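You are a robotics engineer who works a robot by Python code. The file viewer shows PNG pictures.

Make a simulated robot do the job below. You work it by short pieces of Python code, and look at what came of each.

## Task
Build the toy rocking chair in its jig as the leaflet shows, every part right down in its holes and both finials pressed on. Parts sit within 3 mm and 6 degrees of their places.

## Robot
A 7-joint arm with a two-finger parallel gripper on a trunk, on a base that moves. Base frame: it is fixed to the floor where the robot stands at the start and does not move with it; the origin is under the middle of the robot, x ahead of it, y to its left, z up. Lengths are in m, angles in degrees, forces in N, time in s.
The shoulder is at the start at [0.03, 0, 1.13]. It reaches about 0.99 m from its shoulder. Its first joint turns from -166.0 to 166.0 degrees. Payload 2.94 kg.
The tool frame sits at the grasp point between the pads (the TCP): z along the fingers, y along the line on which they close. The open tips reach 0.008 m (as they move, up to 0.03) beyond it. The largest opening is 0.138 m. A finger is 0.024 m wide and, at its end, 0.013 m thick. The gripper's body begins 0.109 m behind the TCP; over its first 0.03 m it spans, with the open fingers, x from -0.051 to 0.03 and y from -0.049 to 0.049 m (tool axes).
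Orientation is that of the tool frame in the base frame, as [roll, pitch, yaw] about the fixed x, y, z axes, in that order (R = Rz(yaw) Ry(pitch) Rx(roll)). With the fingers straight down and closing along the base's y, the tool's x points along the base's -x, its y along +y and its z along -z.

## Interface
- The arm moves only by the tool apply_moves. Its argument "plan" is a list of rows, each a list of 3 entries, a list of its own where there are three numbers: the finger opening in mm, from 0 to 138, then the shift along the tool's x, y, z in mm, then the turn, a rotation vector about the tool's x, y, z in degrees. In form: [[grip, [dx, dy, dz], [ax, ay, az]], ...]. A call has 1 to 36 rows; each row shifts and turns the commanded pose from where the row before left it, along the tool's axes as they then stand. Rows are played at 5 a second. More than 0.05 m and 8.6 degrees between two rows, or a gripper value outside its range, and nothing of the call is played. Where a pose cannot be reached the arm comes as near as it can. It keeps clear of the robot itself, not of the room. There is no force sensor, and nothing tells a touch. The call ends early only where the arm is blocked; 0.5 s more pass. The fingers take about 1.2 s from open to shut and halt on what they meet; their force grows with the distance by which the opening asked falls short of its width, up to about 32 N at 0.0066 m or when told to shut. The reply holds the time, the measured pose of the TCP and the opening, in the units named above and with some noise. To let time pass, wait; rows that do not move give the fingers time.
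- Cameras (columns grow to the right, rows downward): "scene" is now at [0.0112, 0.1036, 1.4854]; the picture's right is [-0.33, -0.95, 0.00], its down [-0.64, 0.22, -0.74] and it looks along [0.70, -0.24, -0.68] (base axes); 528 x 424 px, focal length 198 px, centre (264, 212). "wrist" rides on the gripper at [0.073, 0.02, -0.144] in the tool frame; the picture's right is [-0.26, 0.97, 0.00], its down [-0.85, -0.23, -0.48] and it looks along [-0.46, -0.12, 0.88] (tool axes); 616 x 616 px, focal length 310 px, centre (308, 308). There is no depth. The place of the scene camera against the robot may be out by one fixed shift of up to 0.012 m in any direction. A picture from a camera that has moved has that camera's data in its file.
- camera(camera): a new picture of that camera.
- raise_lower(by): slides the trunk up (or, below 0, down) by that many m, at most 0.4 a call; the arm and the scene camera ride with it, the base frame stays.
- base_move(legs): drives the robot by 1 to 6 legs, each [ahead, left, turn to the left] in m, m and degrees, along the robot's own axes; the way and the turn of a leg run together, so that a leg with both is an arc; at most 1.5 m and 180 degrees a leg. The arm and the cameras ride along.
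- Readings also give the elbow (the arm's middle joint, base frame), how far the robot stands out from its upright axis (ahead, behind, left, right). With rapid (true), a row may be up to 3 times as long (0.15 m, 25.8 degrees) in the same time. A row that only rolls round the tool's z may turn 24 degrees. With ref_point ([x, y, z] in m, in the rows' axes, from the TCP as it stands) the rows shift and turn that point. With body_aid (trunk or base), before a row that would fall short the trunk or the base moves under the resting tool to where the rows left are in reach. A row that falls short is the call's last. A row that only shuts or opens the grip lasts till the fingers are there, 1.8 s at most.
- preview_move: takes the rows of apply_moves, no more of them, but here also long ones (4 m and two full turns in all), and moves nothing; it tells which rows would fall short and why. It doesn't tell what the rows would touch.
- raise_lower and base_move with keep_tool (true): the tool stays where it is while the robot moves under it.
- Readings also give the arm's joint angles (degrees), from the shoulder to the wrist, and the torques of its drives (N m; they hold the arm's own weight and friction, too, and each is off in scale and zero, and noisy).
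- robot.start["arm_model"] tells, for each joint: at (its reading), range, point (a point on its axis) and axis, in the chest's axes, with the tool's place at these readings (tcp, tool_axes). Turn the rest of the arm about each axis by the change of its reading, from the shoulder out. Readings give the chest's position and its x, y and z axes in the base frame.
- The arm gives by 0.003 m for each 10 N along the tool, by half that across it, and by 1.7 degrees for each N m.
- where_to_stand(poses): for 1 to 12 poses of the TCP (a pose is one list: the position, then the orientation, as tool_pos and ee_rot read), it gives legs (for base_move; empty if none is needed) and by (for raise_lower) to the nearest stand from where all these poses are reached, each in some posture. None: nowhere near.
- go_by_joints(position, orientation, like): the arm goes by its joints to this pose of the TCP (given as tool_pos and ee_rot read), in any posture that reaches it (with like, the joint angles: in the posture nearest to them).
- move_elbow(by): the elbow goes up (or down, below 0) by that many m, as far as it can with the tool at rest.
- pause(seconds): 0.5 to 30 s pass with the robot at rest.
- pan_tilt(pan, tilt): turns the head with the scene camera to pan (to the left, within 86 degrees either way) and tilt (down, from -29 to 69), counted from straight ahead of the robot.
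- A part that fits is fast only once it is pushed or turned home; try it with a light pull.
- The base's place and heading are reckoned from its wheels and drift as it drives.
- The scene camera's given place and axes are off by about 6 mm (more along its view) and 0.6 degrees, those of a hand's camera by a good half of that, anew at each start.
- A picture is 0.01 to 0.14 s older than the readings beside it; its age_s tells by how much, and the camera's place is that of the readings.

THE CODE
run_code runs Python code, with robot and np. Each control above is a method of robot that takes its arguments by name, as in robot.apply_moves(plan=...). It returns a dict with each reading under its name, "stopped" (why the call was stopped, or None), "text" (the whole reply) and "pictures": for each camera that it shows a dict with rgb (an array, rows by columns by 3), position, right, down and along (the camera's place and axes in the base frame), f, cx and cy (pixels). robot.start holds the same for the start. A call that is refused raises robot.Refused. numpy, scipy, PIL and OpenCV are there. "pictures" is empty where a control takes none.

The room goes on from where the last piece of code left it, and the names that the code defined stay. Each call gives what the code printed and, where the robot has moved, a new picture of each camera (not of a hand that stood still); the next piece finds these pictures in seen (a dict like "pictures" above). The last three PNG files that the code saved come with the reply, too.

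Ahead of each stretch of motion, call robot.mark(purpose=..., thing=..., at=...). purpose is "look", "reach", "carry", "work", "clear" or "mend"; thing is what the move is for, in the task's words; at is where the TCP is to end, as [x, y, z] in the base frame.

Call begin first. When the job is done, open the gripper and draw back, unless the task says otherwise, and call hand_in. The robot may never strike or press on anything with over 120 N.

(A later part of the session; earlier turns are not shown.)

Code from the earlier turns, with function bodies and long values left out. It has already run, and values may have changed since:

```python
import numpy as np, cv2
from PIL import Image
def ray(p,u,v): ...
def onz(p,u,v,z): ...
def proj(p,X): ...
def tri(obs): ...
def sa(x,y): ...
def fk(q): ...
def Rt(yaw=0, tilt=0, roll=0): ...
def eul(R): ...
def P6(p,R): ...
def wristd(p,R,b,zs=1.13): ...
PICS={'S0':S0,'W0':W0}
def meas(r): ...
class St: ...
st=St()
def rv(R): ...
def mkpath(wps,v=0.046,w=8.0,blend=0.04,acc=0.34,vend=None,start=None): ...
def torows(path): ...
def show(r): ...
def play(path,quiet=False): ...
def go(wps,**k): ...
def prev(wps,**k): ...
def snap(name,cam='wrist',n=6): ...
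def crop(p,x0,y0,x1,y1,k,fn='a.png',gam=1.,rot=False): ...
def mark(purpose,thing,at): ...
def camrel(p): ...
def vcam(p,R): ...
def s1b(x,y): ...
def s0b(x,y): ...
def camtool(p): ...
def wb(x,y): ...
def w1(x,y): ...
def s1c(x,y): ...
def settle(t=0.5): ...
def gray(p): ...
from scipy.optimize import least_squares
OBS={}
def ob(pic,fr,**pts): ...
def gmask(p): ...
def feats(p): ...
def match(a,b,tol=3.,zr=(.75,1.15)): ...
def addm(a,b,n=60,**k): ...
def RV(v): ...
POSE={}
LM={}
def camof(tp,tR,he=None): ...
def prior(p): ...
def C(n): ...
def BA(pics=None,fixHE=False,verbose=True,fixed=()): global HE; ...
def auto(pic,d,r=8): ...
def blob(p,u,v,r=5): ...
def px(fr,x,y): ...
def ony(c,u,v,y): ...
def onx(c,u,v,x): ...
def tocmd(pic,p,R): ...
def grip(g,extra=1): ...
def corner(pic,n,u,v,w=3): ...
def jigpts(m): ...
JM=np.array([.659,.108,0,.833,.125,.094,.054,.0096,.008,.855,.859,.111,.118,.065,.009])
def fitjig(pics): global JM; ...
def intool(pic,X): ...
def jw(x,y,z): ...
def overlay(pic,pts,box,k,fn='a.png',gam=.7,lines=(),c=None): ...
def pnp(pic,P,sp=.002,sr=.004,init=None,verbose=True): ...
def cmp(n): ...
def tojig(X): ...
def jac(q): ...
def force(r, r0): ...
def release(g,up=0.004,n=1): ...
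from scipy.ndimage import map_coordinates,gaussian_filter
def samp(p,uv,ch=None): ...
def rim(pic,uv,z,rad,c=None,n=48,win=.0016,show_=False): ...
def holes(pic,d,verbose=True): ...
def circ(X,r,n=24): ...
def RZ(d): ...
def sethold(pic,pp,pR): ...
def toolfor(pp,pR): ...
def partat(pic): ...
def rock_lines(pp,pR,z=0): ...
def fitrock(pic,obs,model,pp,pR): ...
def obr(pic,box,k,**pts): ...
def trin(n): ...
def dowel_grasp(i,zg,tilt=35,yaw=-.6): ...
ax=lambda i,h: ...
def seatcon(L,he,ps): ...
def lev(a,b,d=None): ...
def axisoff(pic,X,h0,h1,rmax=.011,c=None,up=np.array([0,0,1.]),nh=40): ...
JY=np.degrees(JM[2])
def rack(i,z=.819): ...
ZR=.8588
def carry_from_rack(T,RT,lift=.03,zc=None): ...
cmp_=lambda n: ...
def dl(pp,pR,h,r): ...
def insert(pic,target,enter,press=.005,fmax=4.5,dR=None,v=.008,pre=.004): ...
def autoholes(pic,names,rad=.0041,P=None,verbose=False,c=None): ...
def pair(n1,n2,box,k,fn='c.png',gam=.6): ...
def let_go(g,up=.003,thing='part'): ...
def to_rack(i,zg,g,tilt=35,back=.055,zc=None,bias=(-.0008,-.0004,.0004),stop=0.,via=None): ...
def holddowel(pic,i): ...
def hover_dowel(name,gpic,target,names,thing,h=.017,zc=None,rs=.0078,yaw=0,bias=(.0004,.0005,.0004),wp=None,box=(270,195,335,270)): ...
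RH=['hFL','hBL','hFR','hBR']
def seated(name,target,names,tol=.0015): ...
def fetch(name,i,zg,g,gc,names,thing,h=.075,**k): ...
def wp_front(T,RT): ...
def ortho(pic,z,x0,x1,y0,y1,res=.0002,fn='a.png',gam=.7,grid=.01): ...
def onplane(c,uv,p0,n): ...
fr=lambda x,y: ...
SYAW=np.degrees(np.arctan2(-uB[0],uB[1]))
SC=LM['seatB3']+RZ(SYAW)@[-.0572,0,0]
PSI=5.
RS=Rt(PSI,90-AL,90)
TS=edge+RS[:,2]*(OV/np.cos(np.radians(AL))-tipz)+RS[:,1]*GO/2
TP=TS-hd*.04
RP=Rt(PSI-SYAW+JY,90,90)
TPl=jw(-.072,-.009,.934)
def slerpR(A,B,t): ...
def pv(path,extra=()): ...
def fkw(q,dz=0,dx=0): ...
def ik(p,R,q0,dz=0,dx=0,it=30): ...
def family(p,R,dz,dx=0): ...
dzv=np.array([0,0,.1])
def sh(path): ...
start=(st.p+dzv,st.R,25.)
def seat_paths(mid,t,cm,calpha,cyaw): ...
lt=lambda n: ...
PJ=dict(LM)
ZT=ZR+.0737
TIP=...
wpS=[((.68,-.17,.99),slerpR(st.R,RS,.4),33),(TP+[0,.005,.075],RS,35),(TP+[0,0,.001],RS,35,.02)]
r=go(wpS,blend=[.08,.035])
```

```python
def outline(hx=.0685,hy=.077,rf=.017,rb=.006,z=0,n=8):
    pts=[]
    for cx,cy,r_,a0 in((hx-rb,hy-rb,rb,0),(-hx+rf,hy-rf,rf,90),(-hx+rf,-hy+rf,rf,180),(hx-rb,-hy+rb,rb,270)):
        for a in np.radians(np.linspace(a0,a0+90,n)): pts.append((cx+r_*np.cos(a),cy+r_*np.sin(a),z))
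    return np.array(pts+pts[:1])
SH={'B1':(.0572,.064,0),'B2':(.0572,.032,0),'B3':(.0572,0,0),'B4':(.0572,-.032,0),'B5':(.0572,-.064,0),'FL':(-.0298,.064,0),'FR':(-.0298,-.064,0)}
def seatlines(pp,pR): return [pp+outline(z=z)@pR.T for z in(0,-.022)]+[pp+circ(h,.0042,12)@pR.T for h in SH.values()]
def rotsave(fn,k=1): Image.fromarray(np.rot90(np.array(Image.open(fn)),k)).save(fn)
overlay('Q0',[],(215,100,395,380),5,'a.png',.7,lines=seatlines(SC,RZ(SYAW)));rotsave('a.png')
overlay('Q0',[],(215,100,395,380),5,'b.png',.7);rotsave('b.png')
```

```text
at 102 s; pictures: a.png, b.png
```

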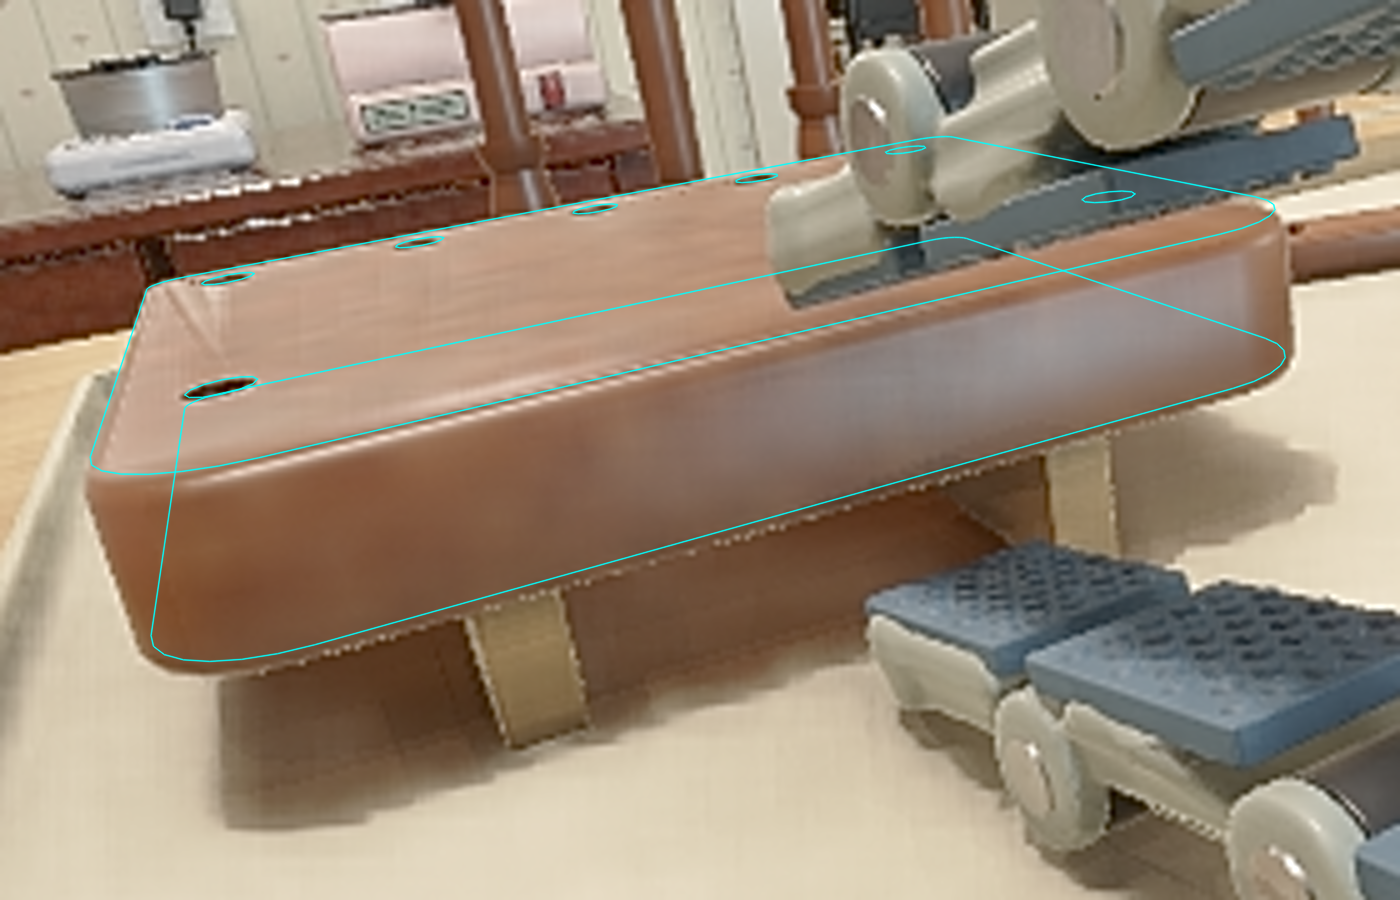

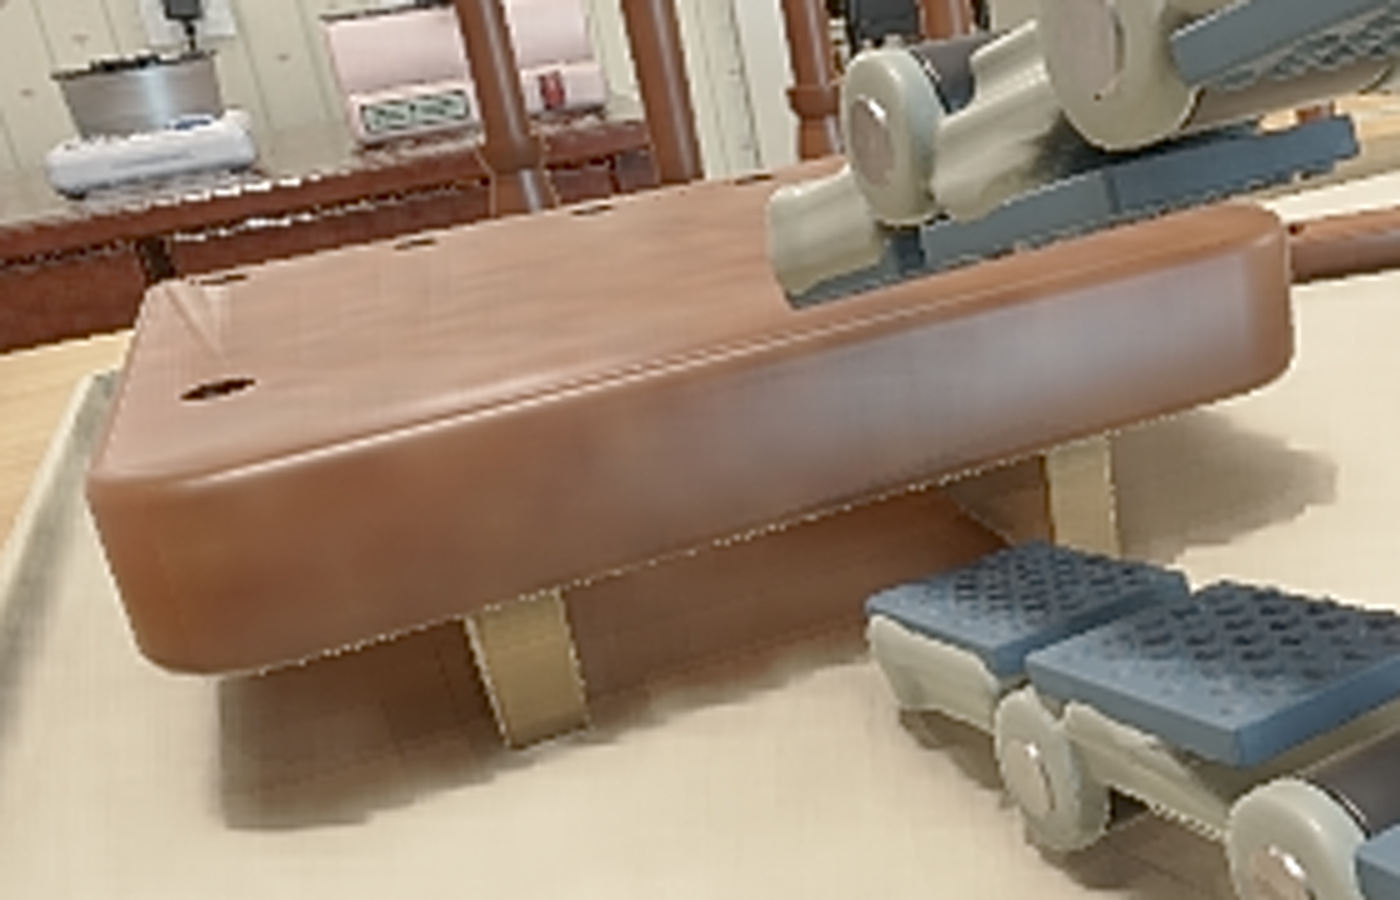

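```python
def rp(box,k,x,y): return box[2]-y/k,box[1]+x/k
bx=(215,100,395,380)
for n,q in dict(seatFL=(219,389),seatB1=(224,278),seatB2=(417,244),seatB3=(592,210),seatB4=(754,179)).items(): OBS[('Q0',n)]=rp(bx,5,*q)
pnp('Q0',LM,sp=.0007,sr=.002);c=C('Q0')
X_=np.array([1.,0,0])
print('bottom edge',[onplane(c,rp(bx,5,*q),SC+RZ(SYAW)@[-.0688,0,0],RZ(SYAW)@X_) for q in((400,632),(750,538),(1100,437))])
print('batten foot',[onplane(c,rp(bx,5,*q),(.6915,0,0),X_) for q in((512,748),(588,724),(1050,520),(1115,520))])
T,RT=tocmd('Q0',TS-[0,0,.0005],RS);print(T-st.p)
r0=st.last
r=go([(T,RT,36)],v=.012);f=force(r,r0);print(f)
Q1=snap('Q1')
overlay('Q1',[],(195,60,405,420),4,'a.png',.7,lines=seatlines(SC,RZ(SYAW))[2:]);rotsave('a.png')
```

```text
Q0 pose [ 0.6484 -0.2901  0.8453] -cmd [ 1.28 -0.49 -0.37] [-0.07 -0.09  0.2 ] sd [0.6 0.3 0.3 1.8 1.7 1.9] rms 0.16 []
bottom edge [array([ 0.6861, -0.2266,  0.8277]), array([ 0.6866, -0.2673,  0.8271]), array([ 0.6871, -0.3164,  0.8273])]
batten foot [array([ 0.6915, -0.235 ,  0.8071]), array([ 0.6915, -0.2442,  0.8071]), array([ 0.6915, -0.3095,  0.8157]), array([ 0.6915, -0.3194,  0.8129])]
[ 0.0386  0.004  -0.0011]
t 103.8 pos [ 0.6864 -0.285   0.8434] err mm [ 0.7  0.6 -1.1] rot err [0.02 0.02 0.1 ] gap 0.0357 stop None q [23.5, 83.3, -3.1, 119.3, -29.5, -98.1, 81.6] tq [0.04, -15.39, 0.44, 0.84, -0.29, -1.97, 0.1]
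[-2.   0.4  0. ]
at 104 s; pictures: scene, wrist, a.png
```

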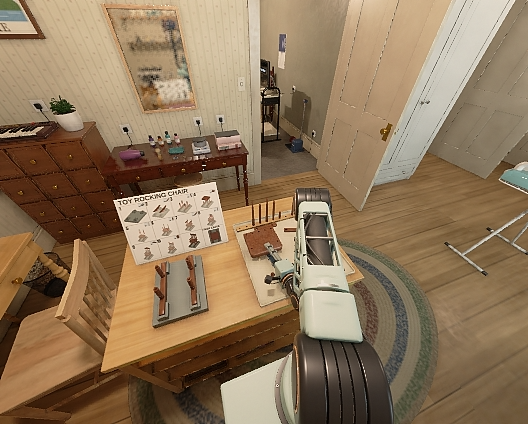

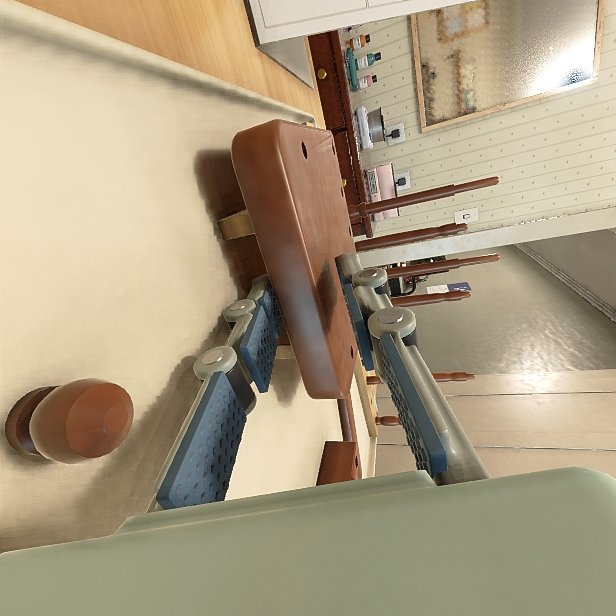

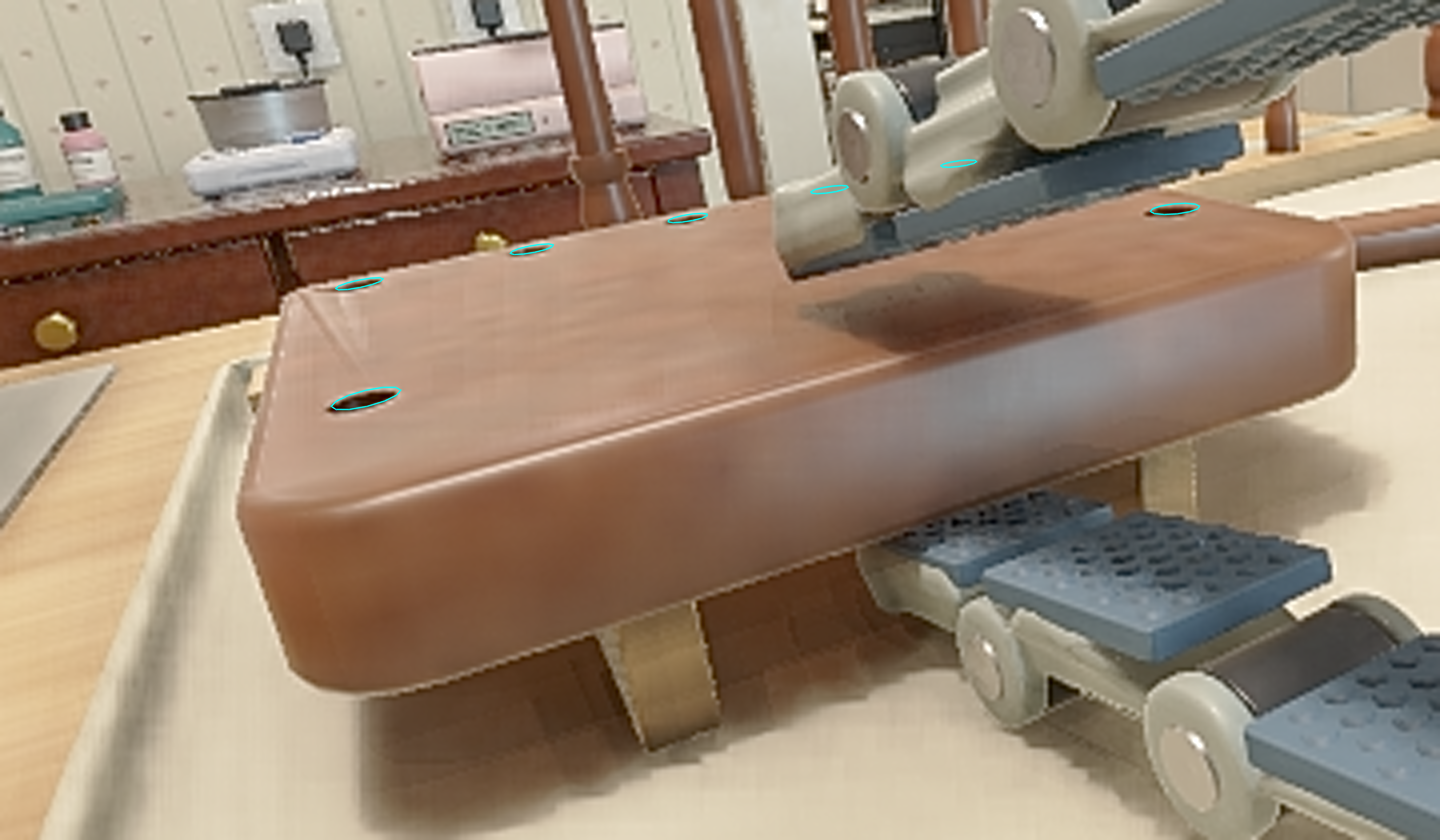

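```python
p0=st.p.copy()
mark('carry','seat',TPl)
path=[(p0+[0,0,.001],st.R,30.),(p0+[0,0,.002],st.R,10.),(p0+[0,0,.002],st.R,10.)]
path+=mkpath([(p0+[0,0,.065],Rt(PSI,90-10,90),10.)],start=path[-1],v=.015)
r=play(path);print(force(r,r0))
Q2=snap('Q2')
crop(Q2,195,60,405,420,4,'a.png',.7);rotsave('a.png')
```

```text
t 106.3 pos [ 0.6861 -0.2848  0.9088] err mm [ 0.4  0.8 -0.7] rot err [-0.1  -0.01  0.3 ] gap 0.0241 stop None q [23.7, 74.2, -3.8, 127.6, -31.2, -100.5, 81.9] tq [0.53, -17.65, 0.86, 0.08, -0.41, -3.09, 0.04]
[-2.3  0.9 -4.4]
at 106 s; pictures: scene, wrist, a.png
```

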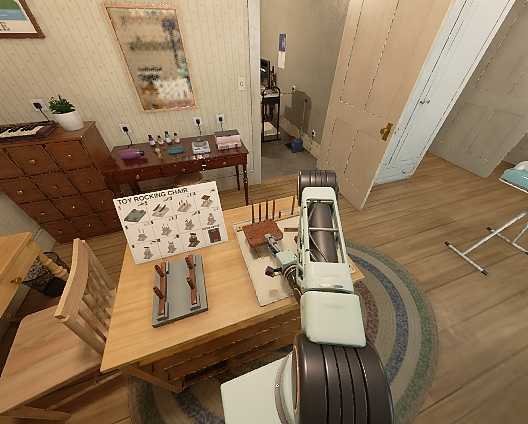

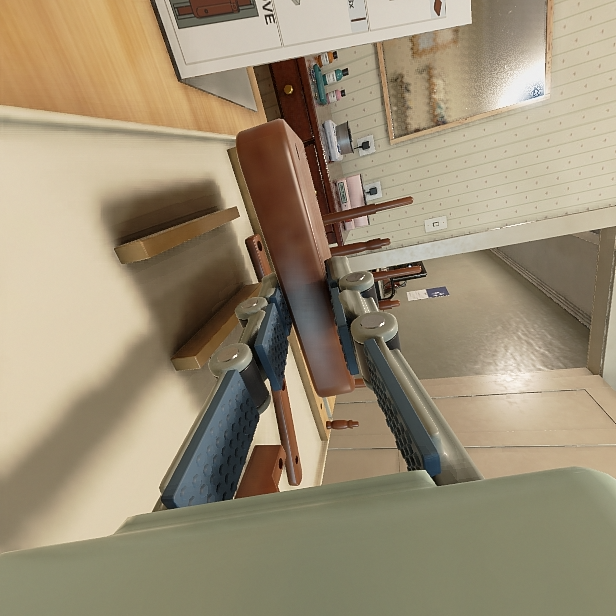

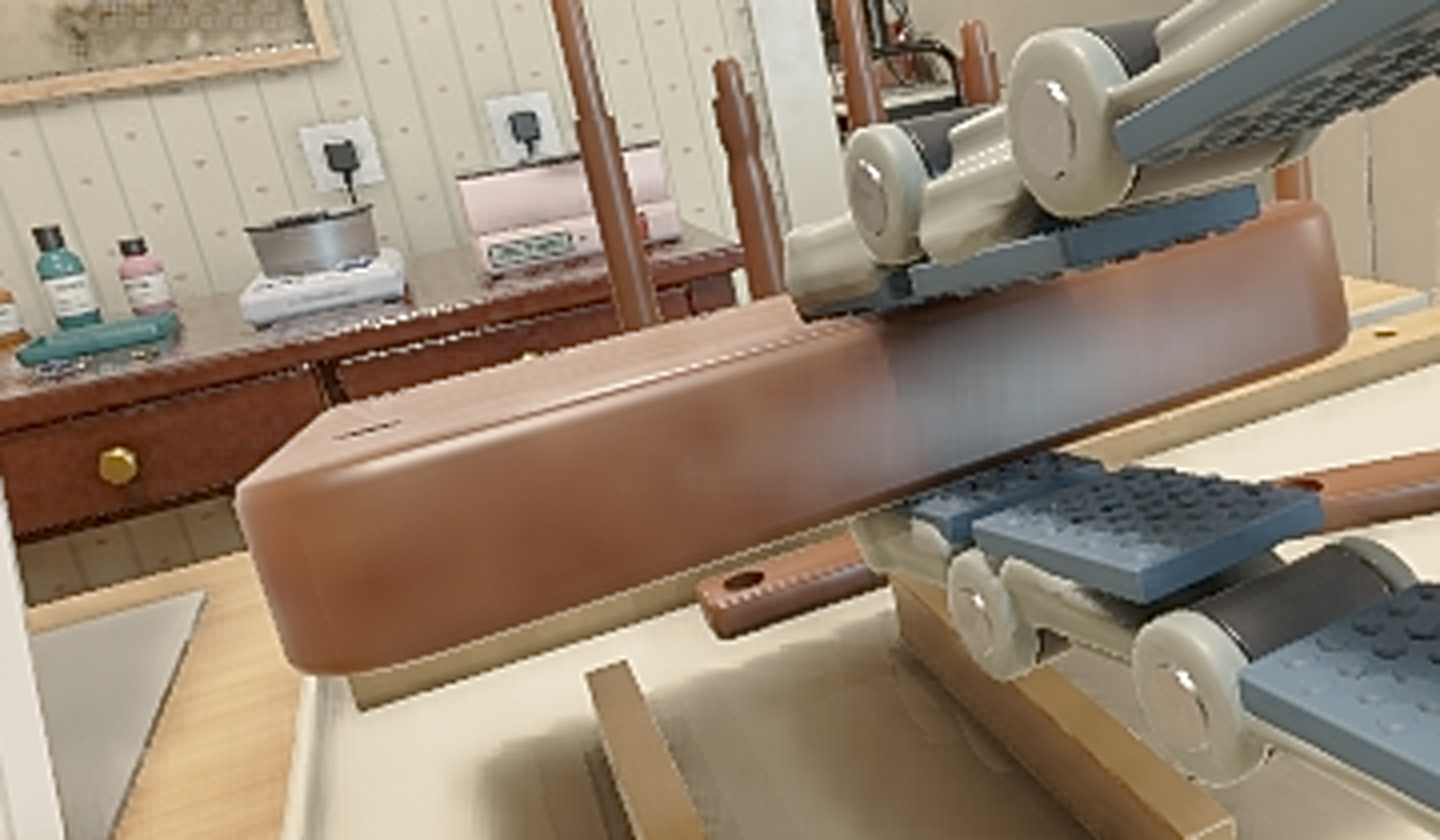

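```python
from scipy.spatial import ConvexHull
def seatmesh(m):
    hx,hy,rf,rb,t,bv=m;V=[]
    for a in np.radians((0,30,60,90)):
        i=bv*(1-np.sin(a));dz=bv*(1-np.cos(a))
        for z in(-dz,-t+dz): V.append(outline(hx-i,hy-i,rf-i,max(rb-i,1e-4),z,10)[:-1])
    return np.vstack(V)
def edges_on(p,uv,nr,win):
    ss=np.linspace(-win,win,int(win*8)+1);I=np.sqrt(samp(p,uv[:,None,:]+nr[:,None,:]*ss[None,:,None]).clip(0))
    g=np.linalg.norm(gaussian_filter(I,(0,2,0),order=(0,1,0),mode='nearest'),axis=-1)
    k=np.argmax(g[:,1:-1]*np.exp(-(ss[1:-1]/win)**2*.5),1)+1;i=np.arange(len(k))
    a,b,c_=g[i,k-1],g[i,k],g[i,k+1];den=a-2*b+c_;off=np.where(den<-1e-9,.5*(a-c_)/np.minimum(den,-1e-9),0).clip(-1,1)
    return ss[k]+off*(ss[1]-ss[0]),b
def silh(c,V,step=3):
    uv=proj(c,V);h=ConvexHull(uv).vertices;out=[]
    for a,b in zip(h,np.roll(h,-1)):
        L=np.linalg.norm(uv[b]-uv[a]);n=max(1,int(L/step))
        if L<.8: continue
        d=(uv[b]-uv[a])/L
        for t in (np.arange(n)+.5)/n: out.append((a,b,t,d[1],-d[0]))
    return np.array(out)
def fitsil(pic,c,vfun,x0,sig,okf,holesf=None,wins=(5,3,2,1.5),draw=None):
    p=PICS[pic];x=np.array(x0,float);sig=np.array(sig,float)
    for win in wins:
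        S_=silh(c,vfun(x));ia,ib,t,nr=S_[:,0].astype(int),S_[:,1].astype(int),S_[:,2:3],S_[:,3:]
        pt=lambda x:(lambda uv:uv[ia]*(1-t)+uv[ib]*t)(proj(c,vfun(x)))
        uv=pt(x);off,stg=edges_on(p,uv,nr,win);ok=okf(uv)&(stg>.12);tg=uv+nr*off[:,None]
        def res(y):
            r=((pt(y)-tg)*nr).sum(1)[ok]/.4;r=np.sign(r)*np.sqrt(2*np.log1p(r*r/2))
            return np.r_[r,(y-x0)/sig,[] if holesf is None else holesf(y)]
        so=least_squares(res,x,x_scale=1e-3,method='lm');x=so.x
    e=((pt(x)-tg)*nr).sum(1)
    if draw:
        box,k,fn=draw;crop(p,*box,k,fn,.7);im=np.array(Image.open(fn))
        for q,o,ee in zip(pt(x),ok,e):
            if o: cv2.circle(im,tuple(int(v) for v in (q-box[:2])*k),1,(0,255,0) if abs(ee)<.6 else (255,0,0),-1)
        Image.fromarray(im).save(fn)
    return x,np.sqrt(np.diag(np.linalg.inv(so.jac.T@so.jac))),np.median(np.abs(e[ok])),ok.sum()
def polyok(polys):
    m=np.zeros((616,616),np.uint8)
    for q in polys: cv2.fillPoly(m,[np.array(q,np.int32)],1)
    return lambda uv:(m[uv[:,1].clip(0,615).astype(int),uv[:,0].clip(0,615).astype(int)]==0)&(uv.min(1)>3)&(uv.max(1)<613)
okS=polyok([[(240,268),(285,268),(302,345),(280,400),(200,400)],[(326,250),(420,250),(420,380),(350,380),(343,345)]])
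bx=(195,60,405,420)
for n,q in dict(seatFL=(361,401),seatB1=(356,285),seatB2=(529,250),seatB3=(685,219),seatFR=(1171,210)).items(): OBS[('Q1',n)]=rp(bx,4,*q)
pnp('Q1',LM,sp=.0007,sr=.002)
SM=np.array([.0688,.0772,.017,.006,.0238,.002]);RSe=RZ(SYAW)
for pic in('Q0','Q1'):
    x,sd,e,n=fitsil(pic,C(pic),lambda m:SC+seatmesh(m)@RSe.T,SM,[.001,.001,.003,.002,.001,.001],okS,draw=(bx,4,'b.png'));print(x*1e3,sd*1e3,e,n)
SM=x;SV=seatmesh(SM);rotsave('b.png')
tc=camof(np.zeros(3),np.eye(3))
a,A=POSE['Q1'];h0=A.T@(SC-a);R0=A.T@RSe
Rh=RV([0,0,0])@Rt(PSI,90,90).T@RSe;e0=A.T@(SC+RSe@[-.0688,0,-.012]-a);e0[1]=0;h0=e0-Rh@[-.0688,0,-.012]
def fitseat(pic,h0,Rh,hole,draw):
    vf=lambda d:h0+d[:3]+SV@(RV(d[3:])@Rh).T
    hf=lambda d:(proj(tc,h0+d[:3]+RV(d[3:])@Rh@np.array(SH['FL']))-hole)/.3
    x,sd,e,n=fitsil(pic,tc,vf,np.zeros(6),[.005]*3+[.05]*3,okS,hf,wins=(7,5,3,2,1.5),draw=draw)
    print('shift',x[:3]*1e3,'rot',np.degrees(x[3:]),'sd',sd*1e3,e,n,hf(x)*.3);return h0+x[:3],RV(x[3:])@Rh
st.hold=fitseat('Q2',h0,Rh,np.array(rp(bx,4,367,430)),(bx,4,'a.png'));rotsave('a.png');print(st.hold)
```

```text
Q1 pose [ 0.6869 -0.2854  0.844 ] -cmd [ 1.26  0.16 -0.53] [ 0.04 -0.03  0.11] sd [0.3 0.2 0.2 1.5 1.5 1.5] rms 0.08 []
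[70.9683 77.617  17.4129  5.4851 23.3628  2.5445] [0.3027 0.0782 0.4435 1.739  0.1335 0.2267] 0.23885905393649215 148
[69.7756 77.8358 16.9896  5.464  24.1792  3.3826] [0.2132 0.0557 0.3431 1.6364 0.1128 0.1624] 0.22561380761519836 149
shift [0.1298 1.1093 2.0646] rot [-1.0054 -0.1912 -0.1833] sd [0.1101 0.0393 0.1414 0.6642 3.0167 0.7511] 0.18710217572098392 138 [0.6603 0.0742]
(array([0.0027, 0.0131, 0.0723]), array([[-0.0793,  0.9968,  0.0032],
       [ 0.0177, -0.0018,  0.9998],
       [ 0.9967,  0.0793, -0.0175]]))
at 106 s; pictures: b.png, a.png
```

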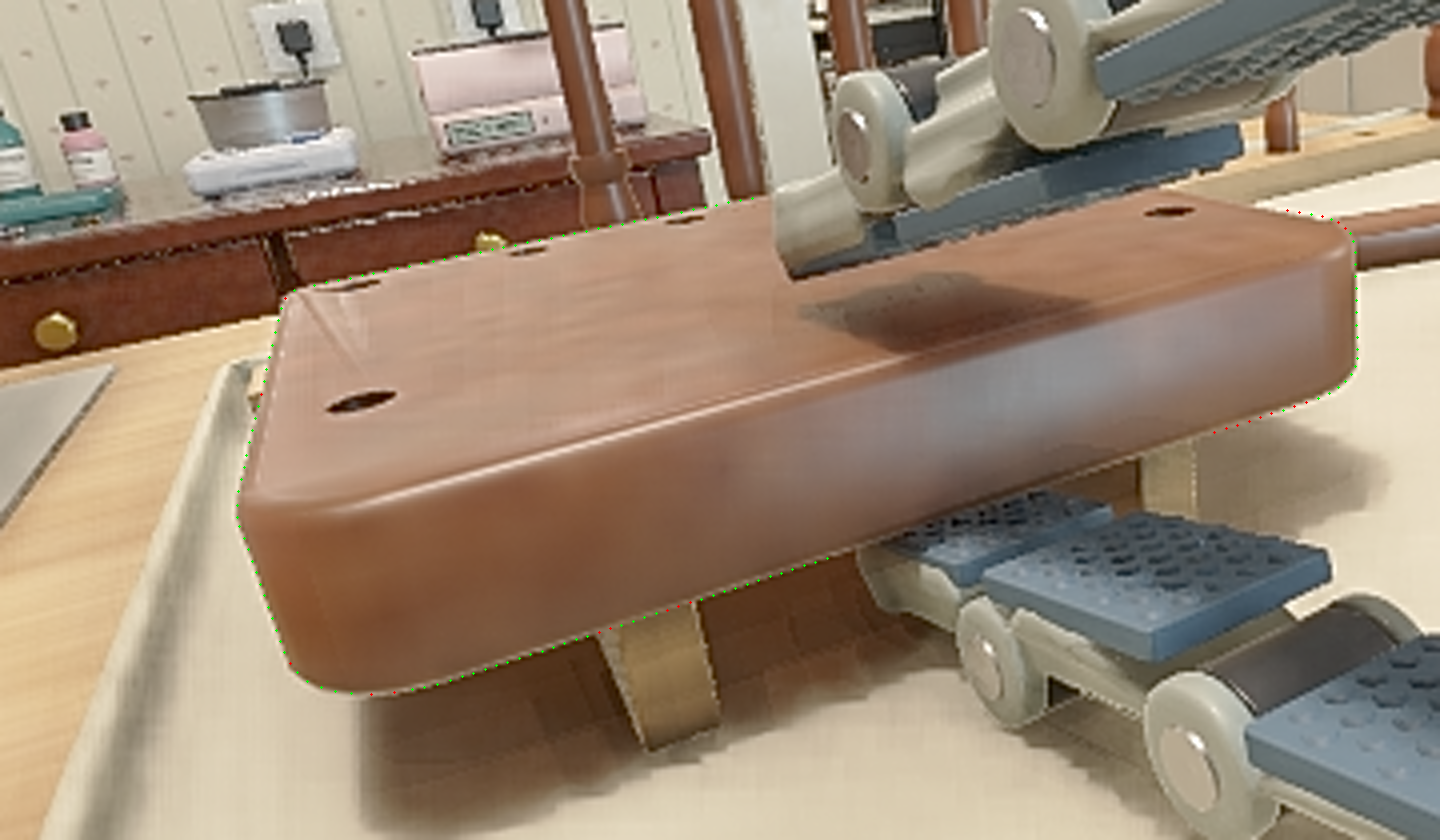

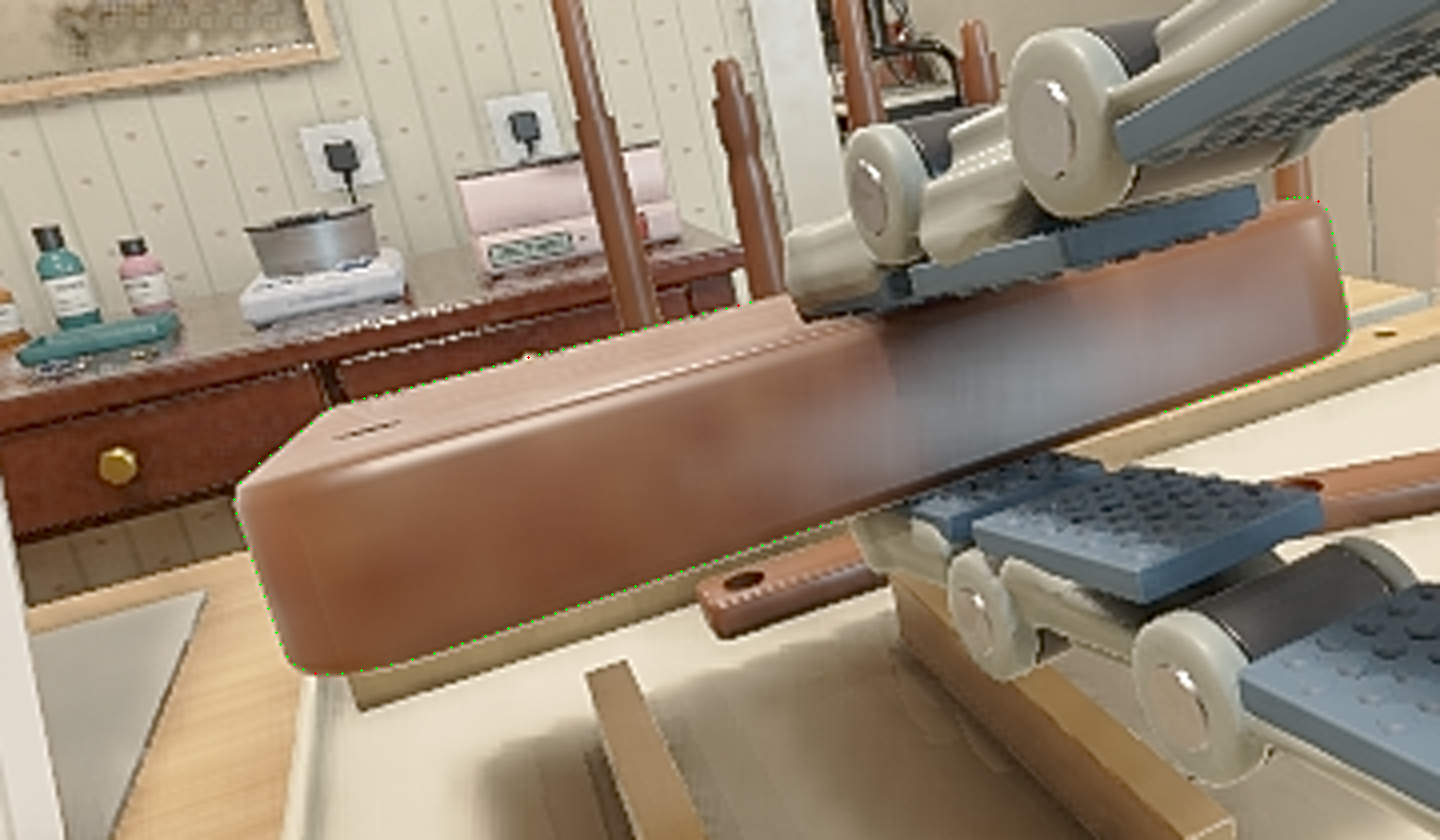

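```python
ST=.0238
SEATP=jw(.0003,0,ZT+.007+ST);SEATR=RZ(JY+.3)
T,RT=toolfor(SEATP,SEATR);print(T,rv(RT@RP.T))
wp=[(st.p+[-.005,.03,.04],None,None),((.655,-.10,.978),slerpR(st.R,RT,.5),None),(T+[0,-.005,.032],RT,None),(T,RT,None,.012)]
path=mkpath(wp,blend=[.03,.06,.015],v=.035);print(pv(path))
```

```text
[0.5881 0.1002 0.9515] [0.1138 1.0156 0.4912]
(16, 'every row is in reach')
at 106 s; pictures: scene, wrist
```

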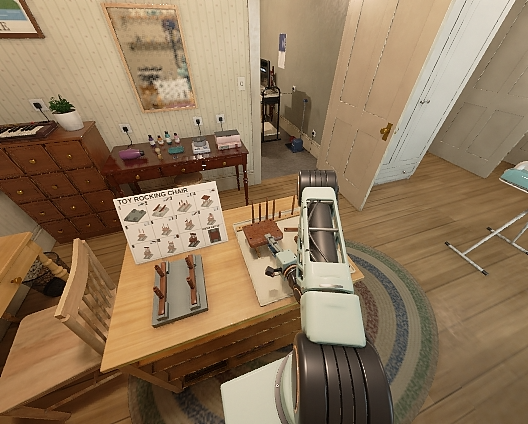

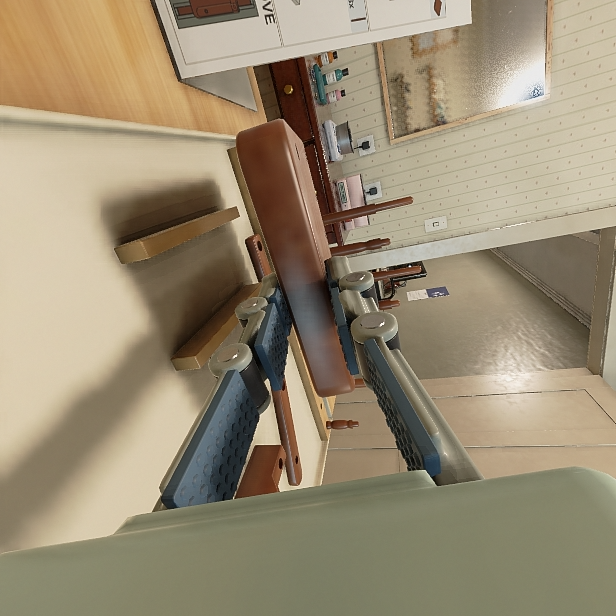

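```python
mark('carry','seat',T-[0,0,.018])
r=play(path);show(settle())
Q3=snap('Q3')
bx3=(60,0,400,440)
overlay('Q3',list(jigpts(JM).values()),bx3,3,'a.png',.7,lines=[lt(n) for n in RH]);rotsave('a.png')
st.hold=fitseat('Q3',*st.hold,np.array(rp(bx,4,367,430)),(bx,4,'b.png'));rotsave('b.png')
```

```text
t 111.8 pos [0.5884 0.1008 0.9497] err mm [ 0.3  0.6 -1.8] rot err [0.11 0.1  0.42] gap 0.0241 stop None q [-72.8, 73.4, -6.3, 123.1, 64.9, -90.3, 107.7] tq [0.26, -16.67, -3.71, 0.85, 0.74, -2.92, 0.1]
t 112.3 pos [0.5885 0.1007 0.9498] err mm [ 0.4  0.5 -1.7] rot err [0.11 0.1  0.42] gap 0.0241 stop None q [-72.8, 73.4, -6.3, 123.2, 64.9, -90.3, 107.7] tq [-0.22, -16.41, -4.06, 0.6, 0.83, -2.97, 0.11]
shift [ 0.2803 -0.5168  0.2314] rot [ 0.4801  0.6096 -0.0985] sd [0.1255 0.0406 0.1561 0.6991 3.3299 0.779 ] 0.17710677877243228 137 [-0.1248  0.3051]
at 112 s; pictures: scene, wrist, a.png, b.png
```

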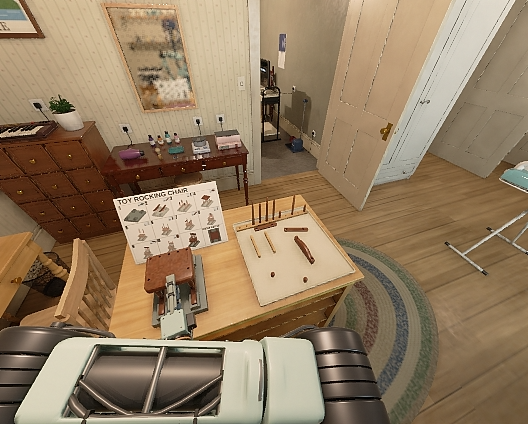

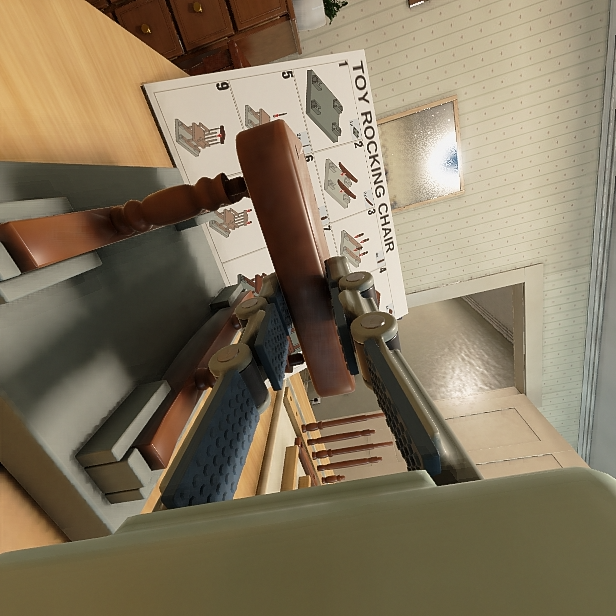

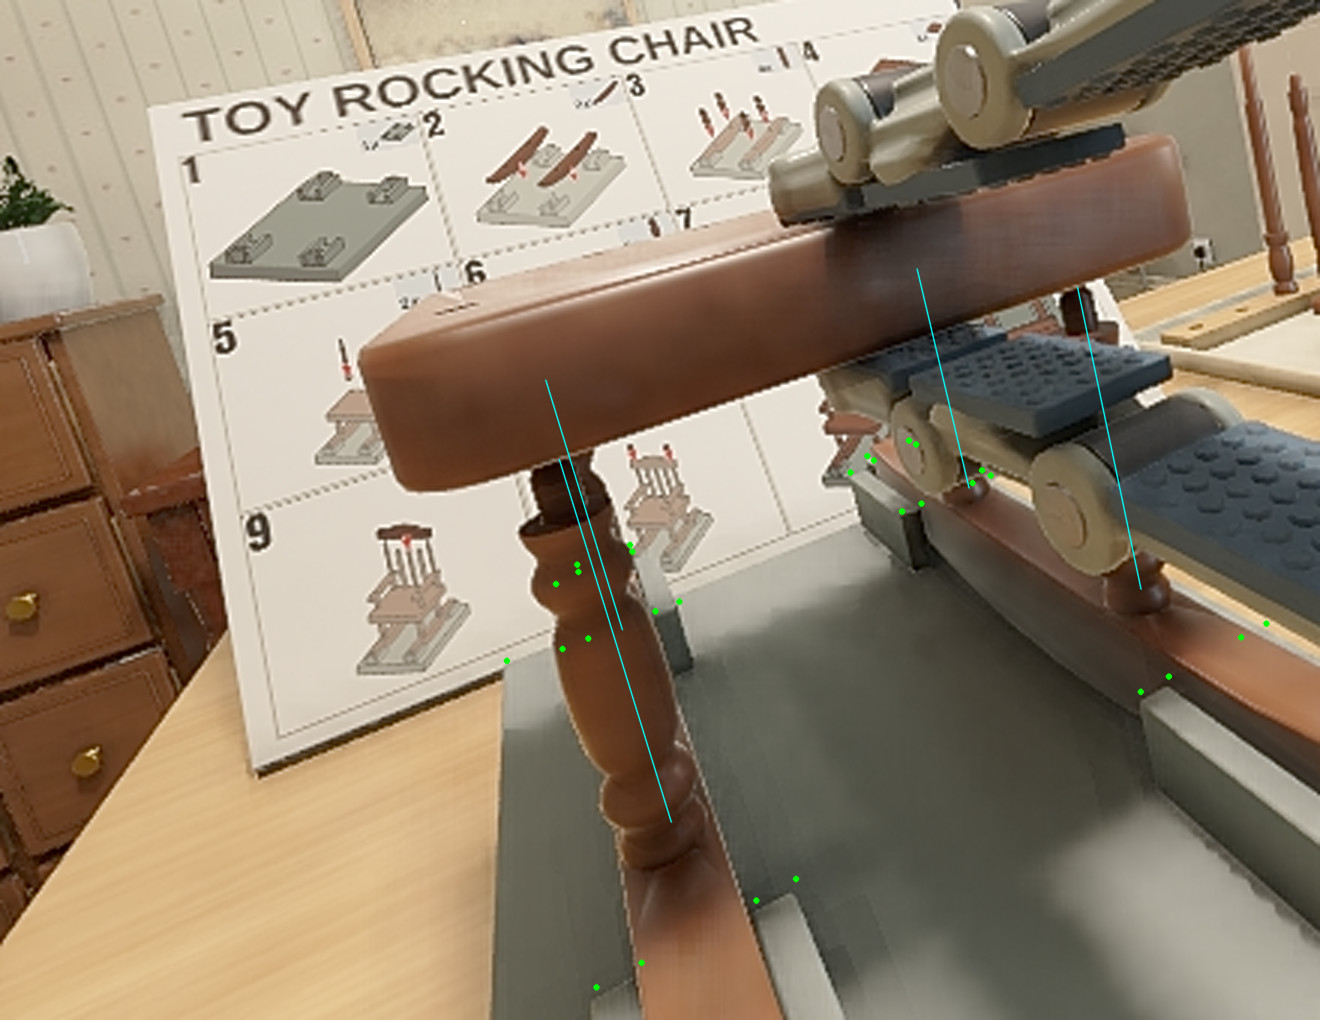

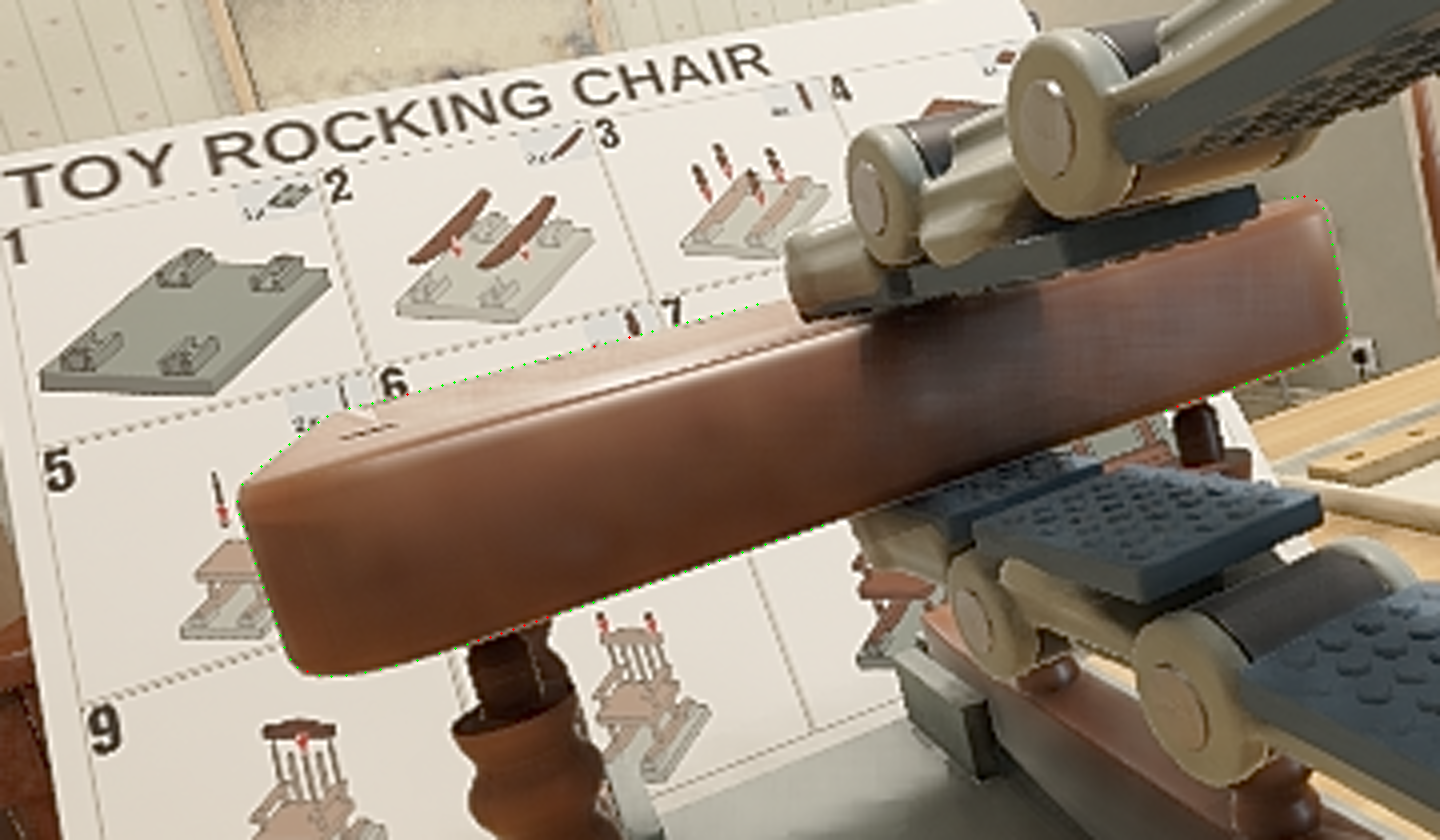

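```python
hold3=st.hold
P=jigpts(JM)
b1=(0,150,230,320);overlay('Q3',list(P.values()),b1,6,'a.png',.6)
b2=(60,270,260,520);overlay('Q3',list(P.values()),b2,5,'b.png',.6)
crop(Q3,205,160,265,220,9,'c.png',.5);A_=np.array(Image.open('c.png'));crop(Q3,265,330,325,390,9,'c.png',.5)
Image.fromarray(np.hstack([A_,np.array(Image.open('c.png'))])).save('c.png')
print({n:np.round(proj(C('Q3'),X),1).tolist() for n,X in P.items() if 0<proj(C('Q3'),X).min()})
```

```text
{'jFR': [126.6, 545.1], 'bFR0': [149.8, 487.8], 'bFR1': [132.0, 461.7], 'bFR2': [140.5, 449.1], 'bFR3': [157.2, 474.6], 'wFR0': [192.1, 422.2], 'wFR1': [187.5, 413.7], 'wFR2': [174.5, 389.6], 'wFR3': [169.4, 380.3], 'wFR3f': [116.3, 450.6], 'bFL0': [9.3, 281.6], 'bFL3': [27.2, 275.5], 'wFL0': [107.0, 265.4], 'wFL1': [99.8, 252.1], 'wFL2': [79.1, 213.9], 'wFL3': [70.9, 198.8], 'jBR': [243.2, 327.3], 'bBR0': [251.8, 305.4], 'bBR1': [246.5, 291.3], 'bBR2': [248.0, 289.1], 'bBR3': [253.2, 303.0], 'wBR0': [241.5, 330.2], 'wBR1': [239.0, 324.2], 'wBR2': [232.1, 307.2], 'wBR3': [229.5, 300.7], 'wBR3f': [242.5, 283.5], 'jBL': [179.7, 169.0], 'bBL0': [216.1, 210.8], 'bBL1': [209.3, 192.8], 'bBL2': [211.8, 192.4], 'bBL3': [218.4, 210.0], 'wBL0': [199.4, 226.5], 'wBL1': [196.2, 218.5], 'wBL2': [187.1, 196.1], 'wBL3': [183.7, 187.5], 'wBL3f': [205.3, 185.4]}
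at 112 s; pictures: a.png, b.png, c.png
```

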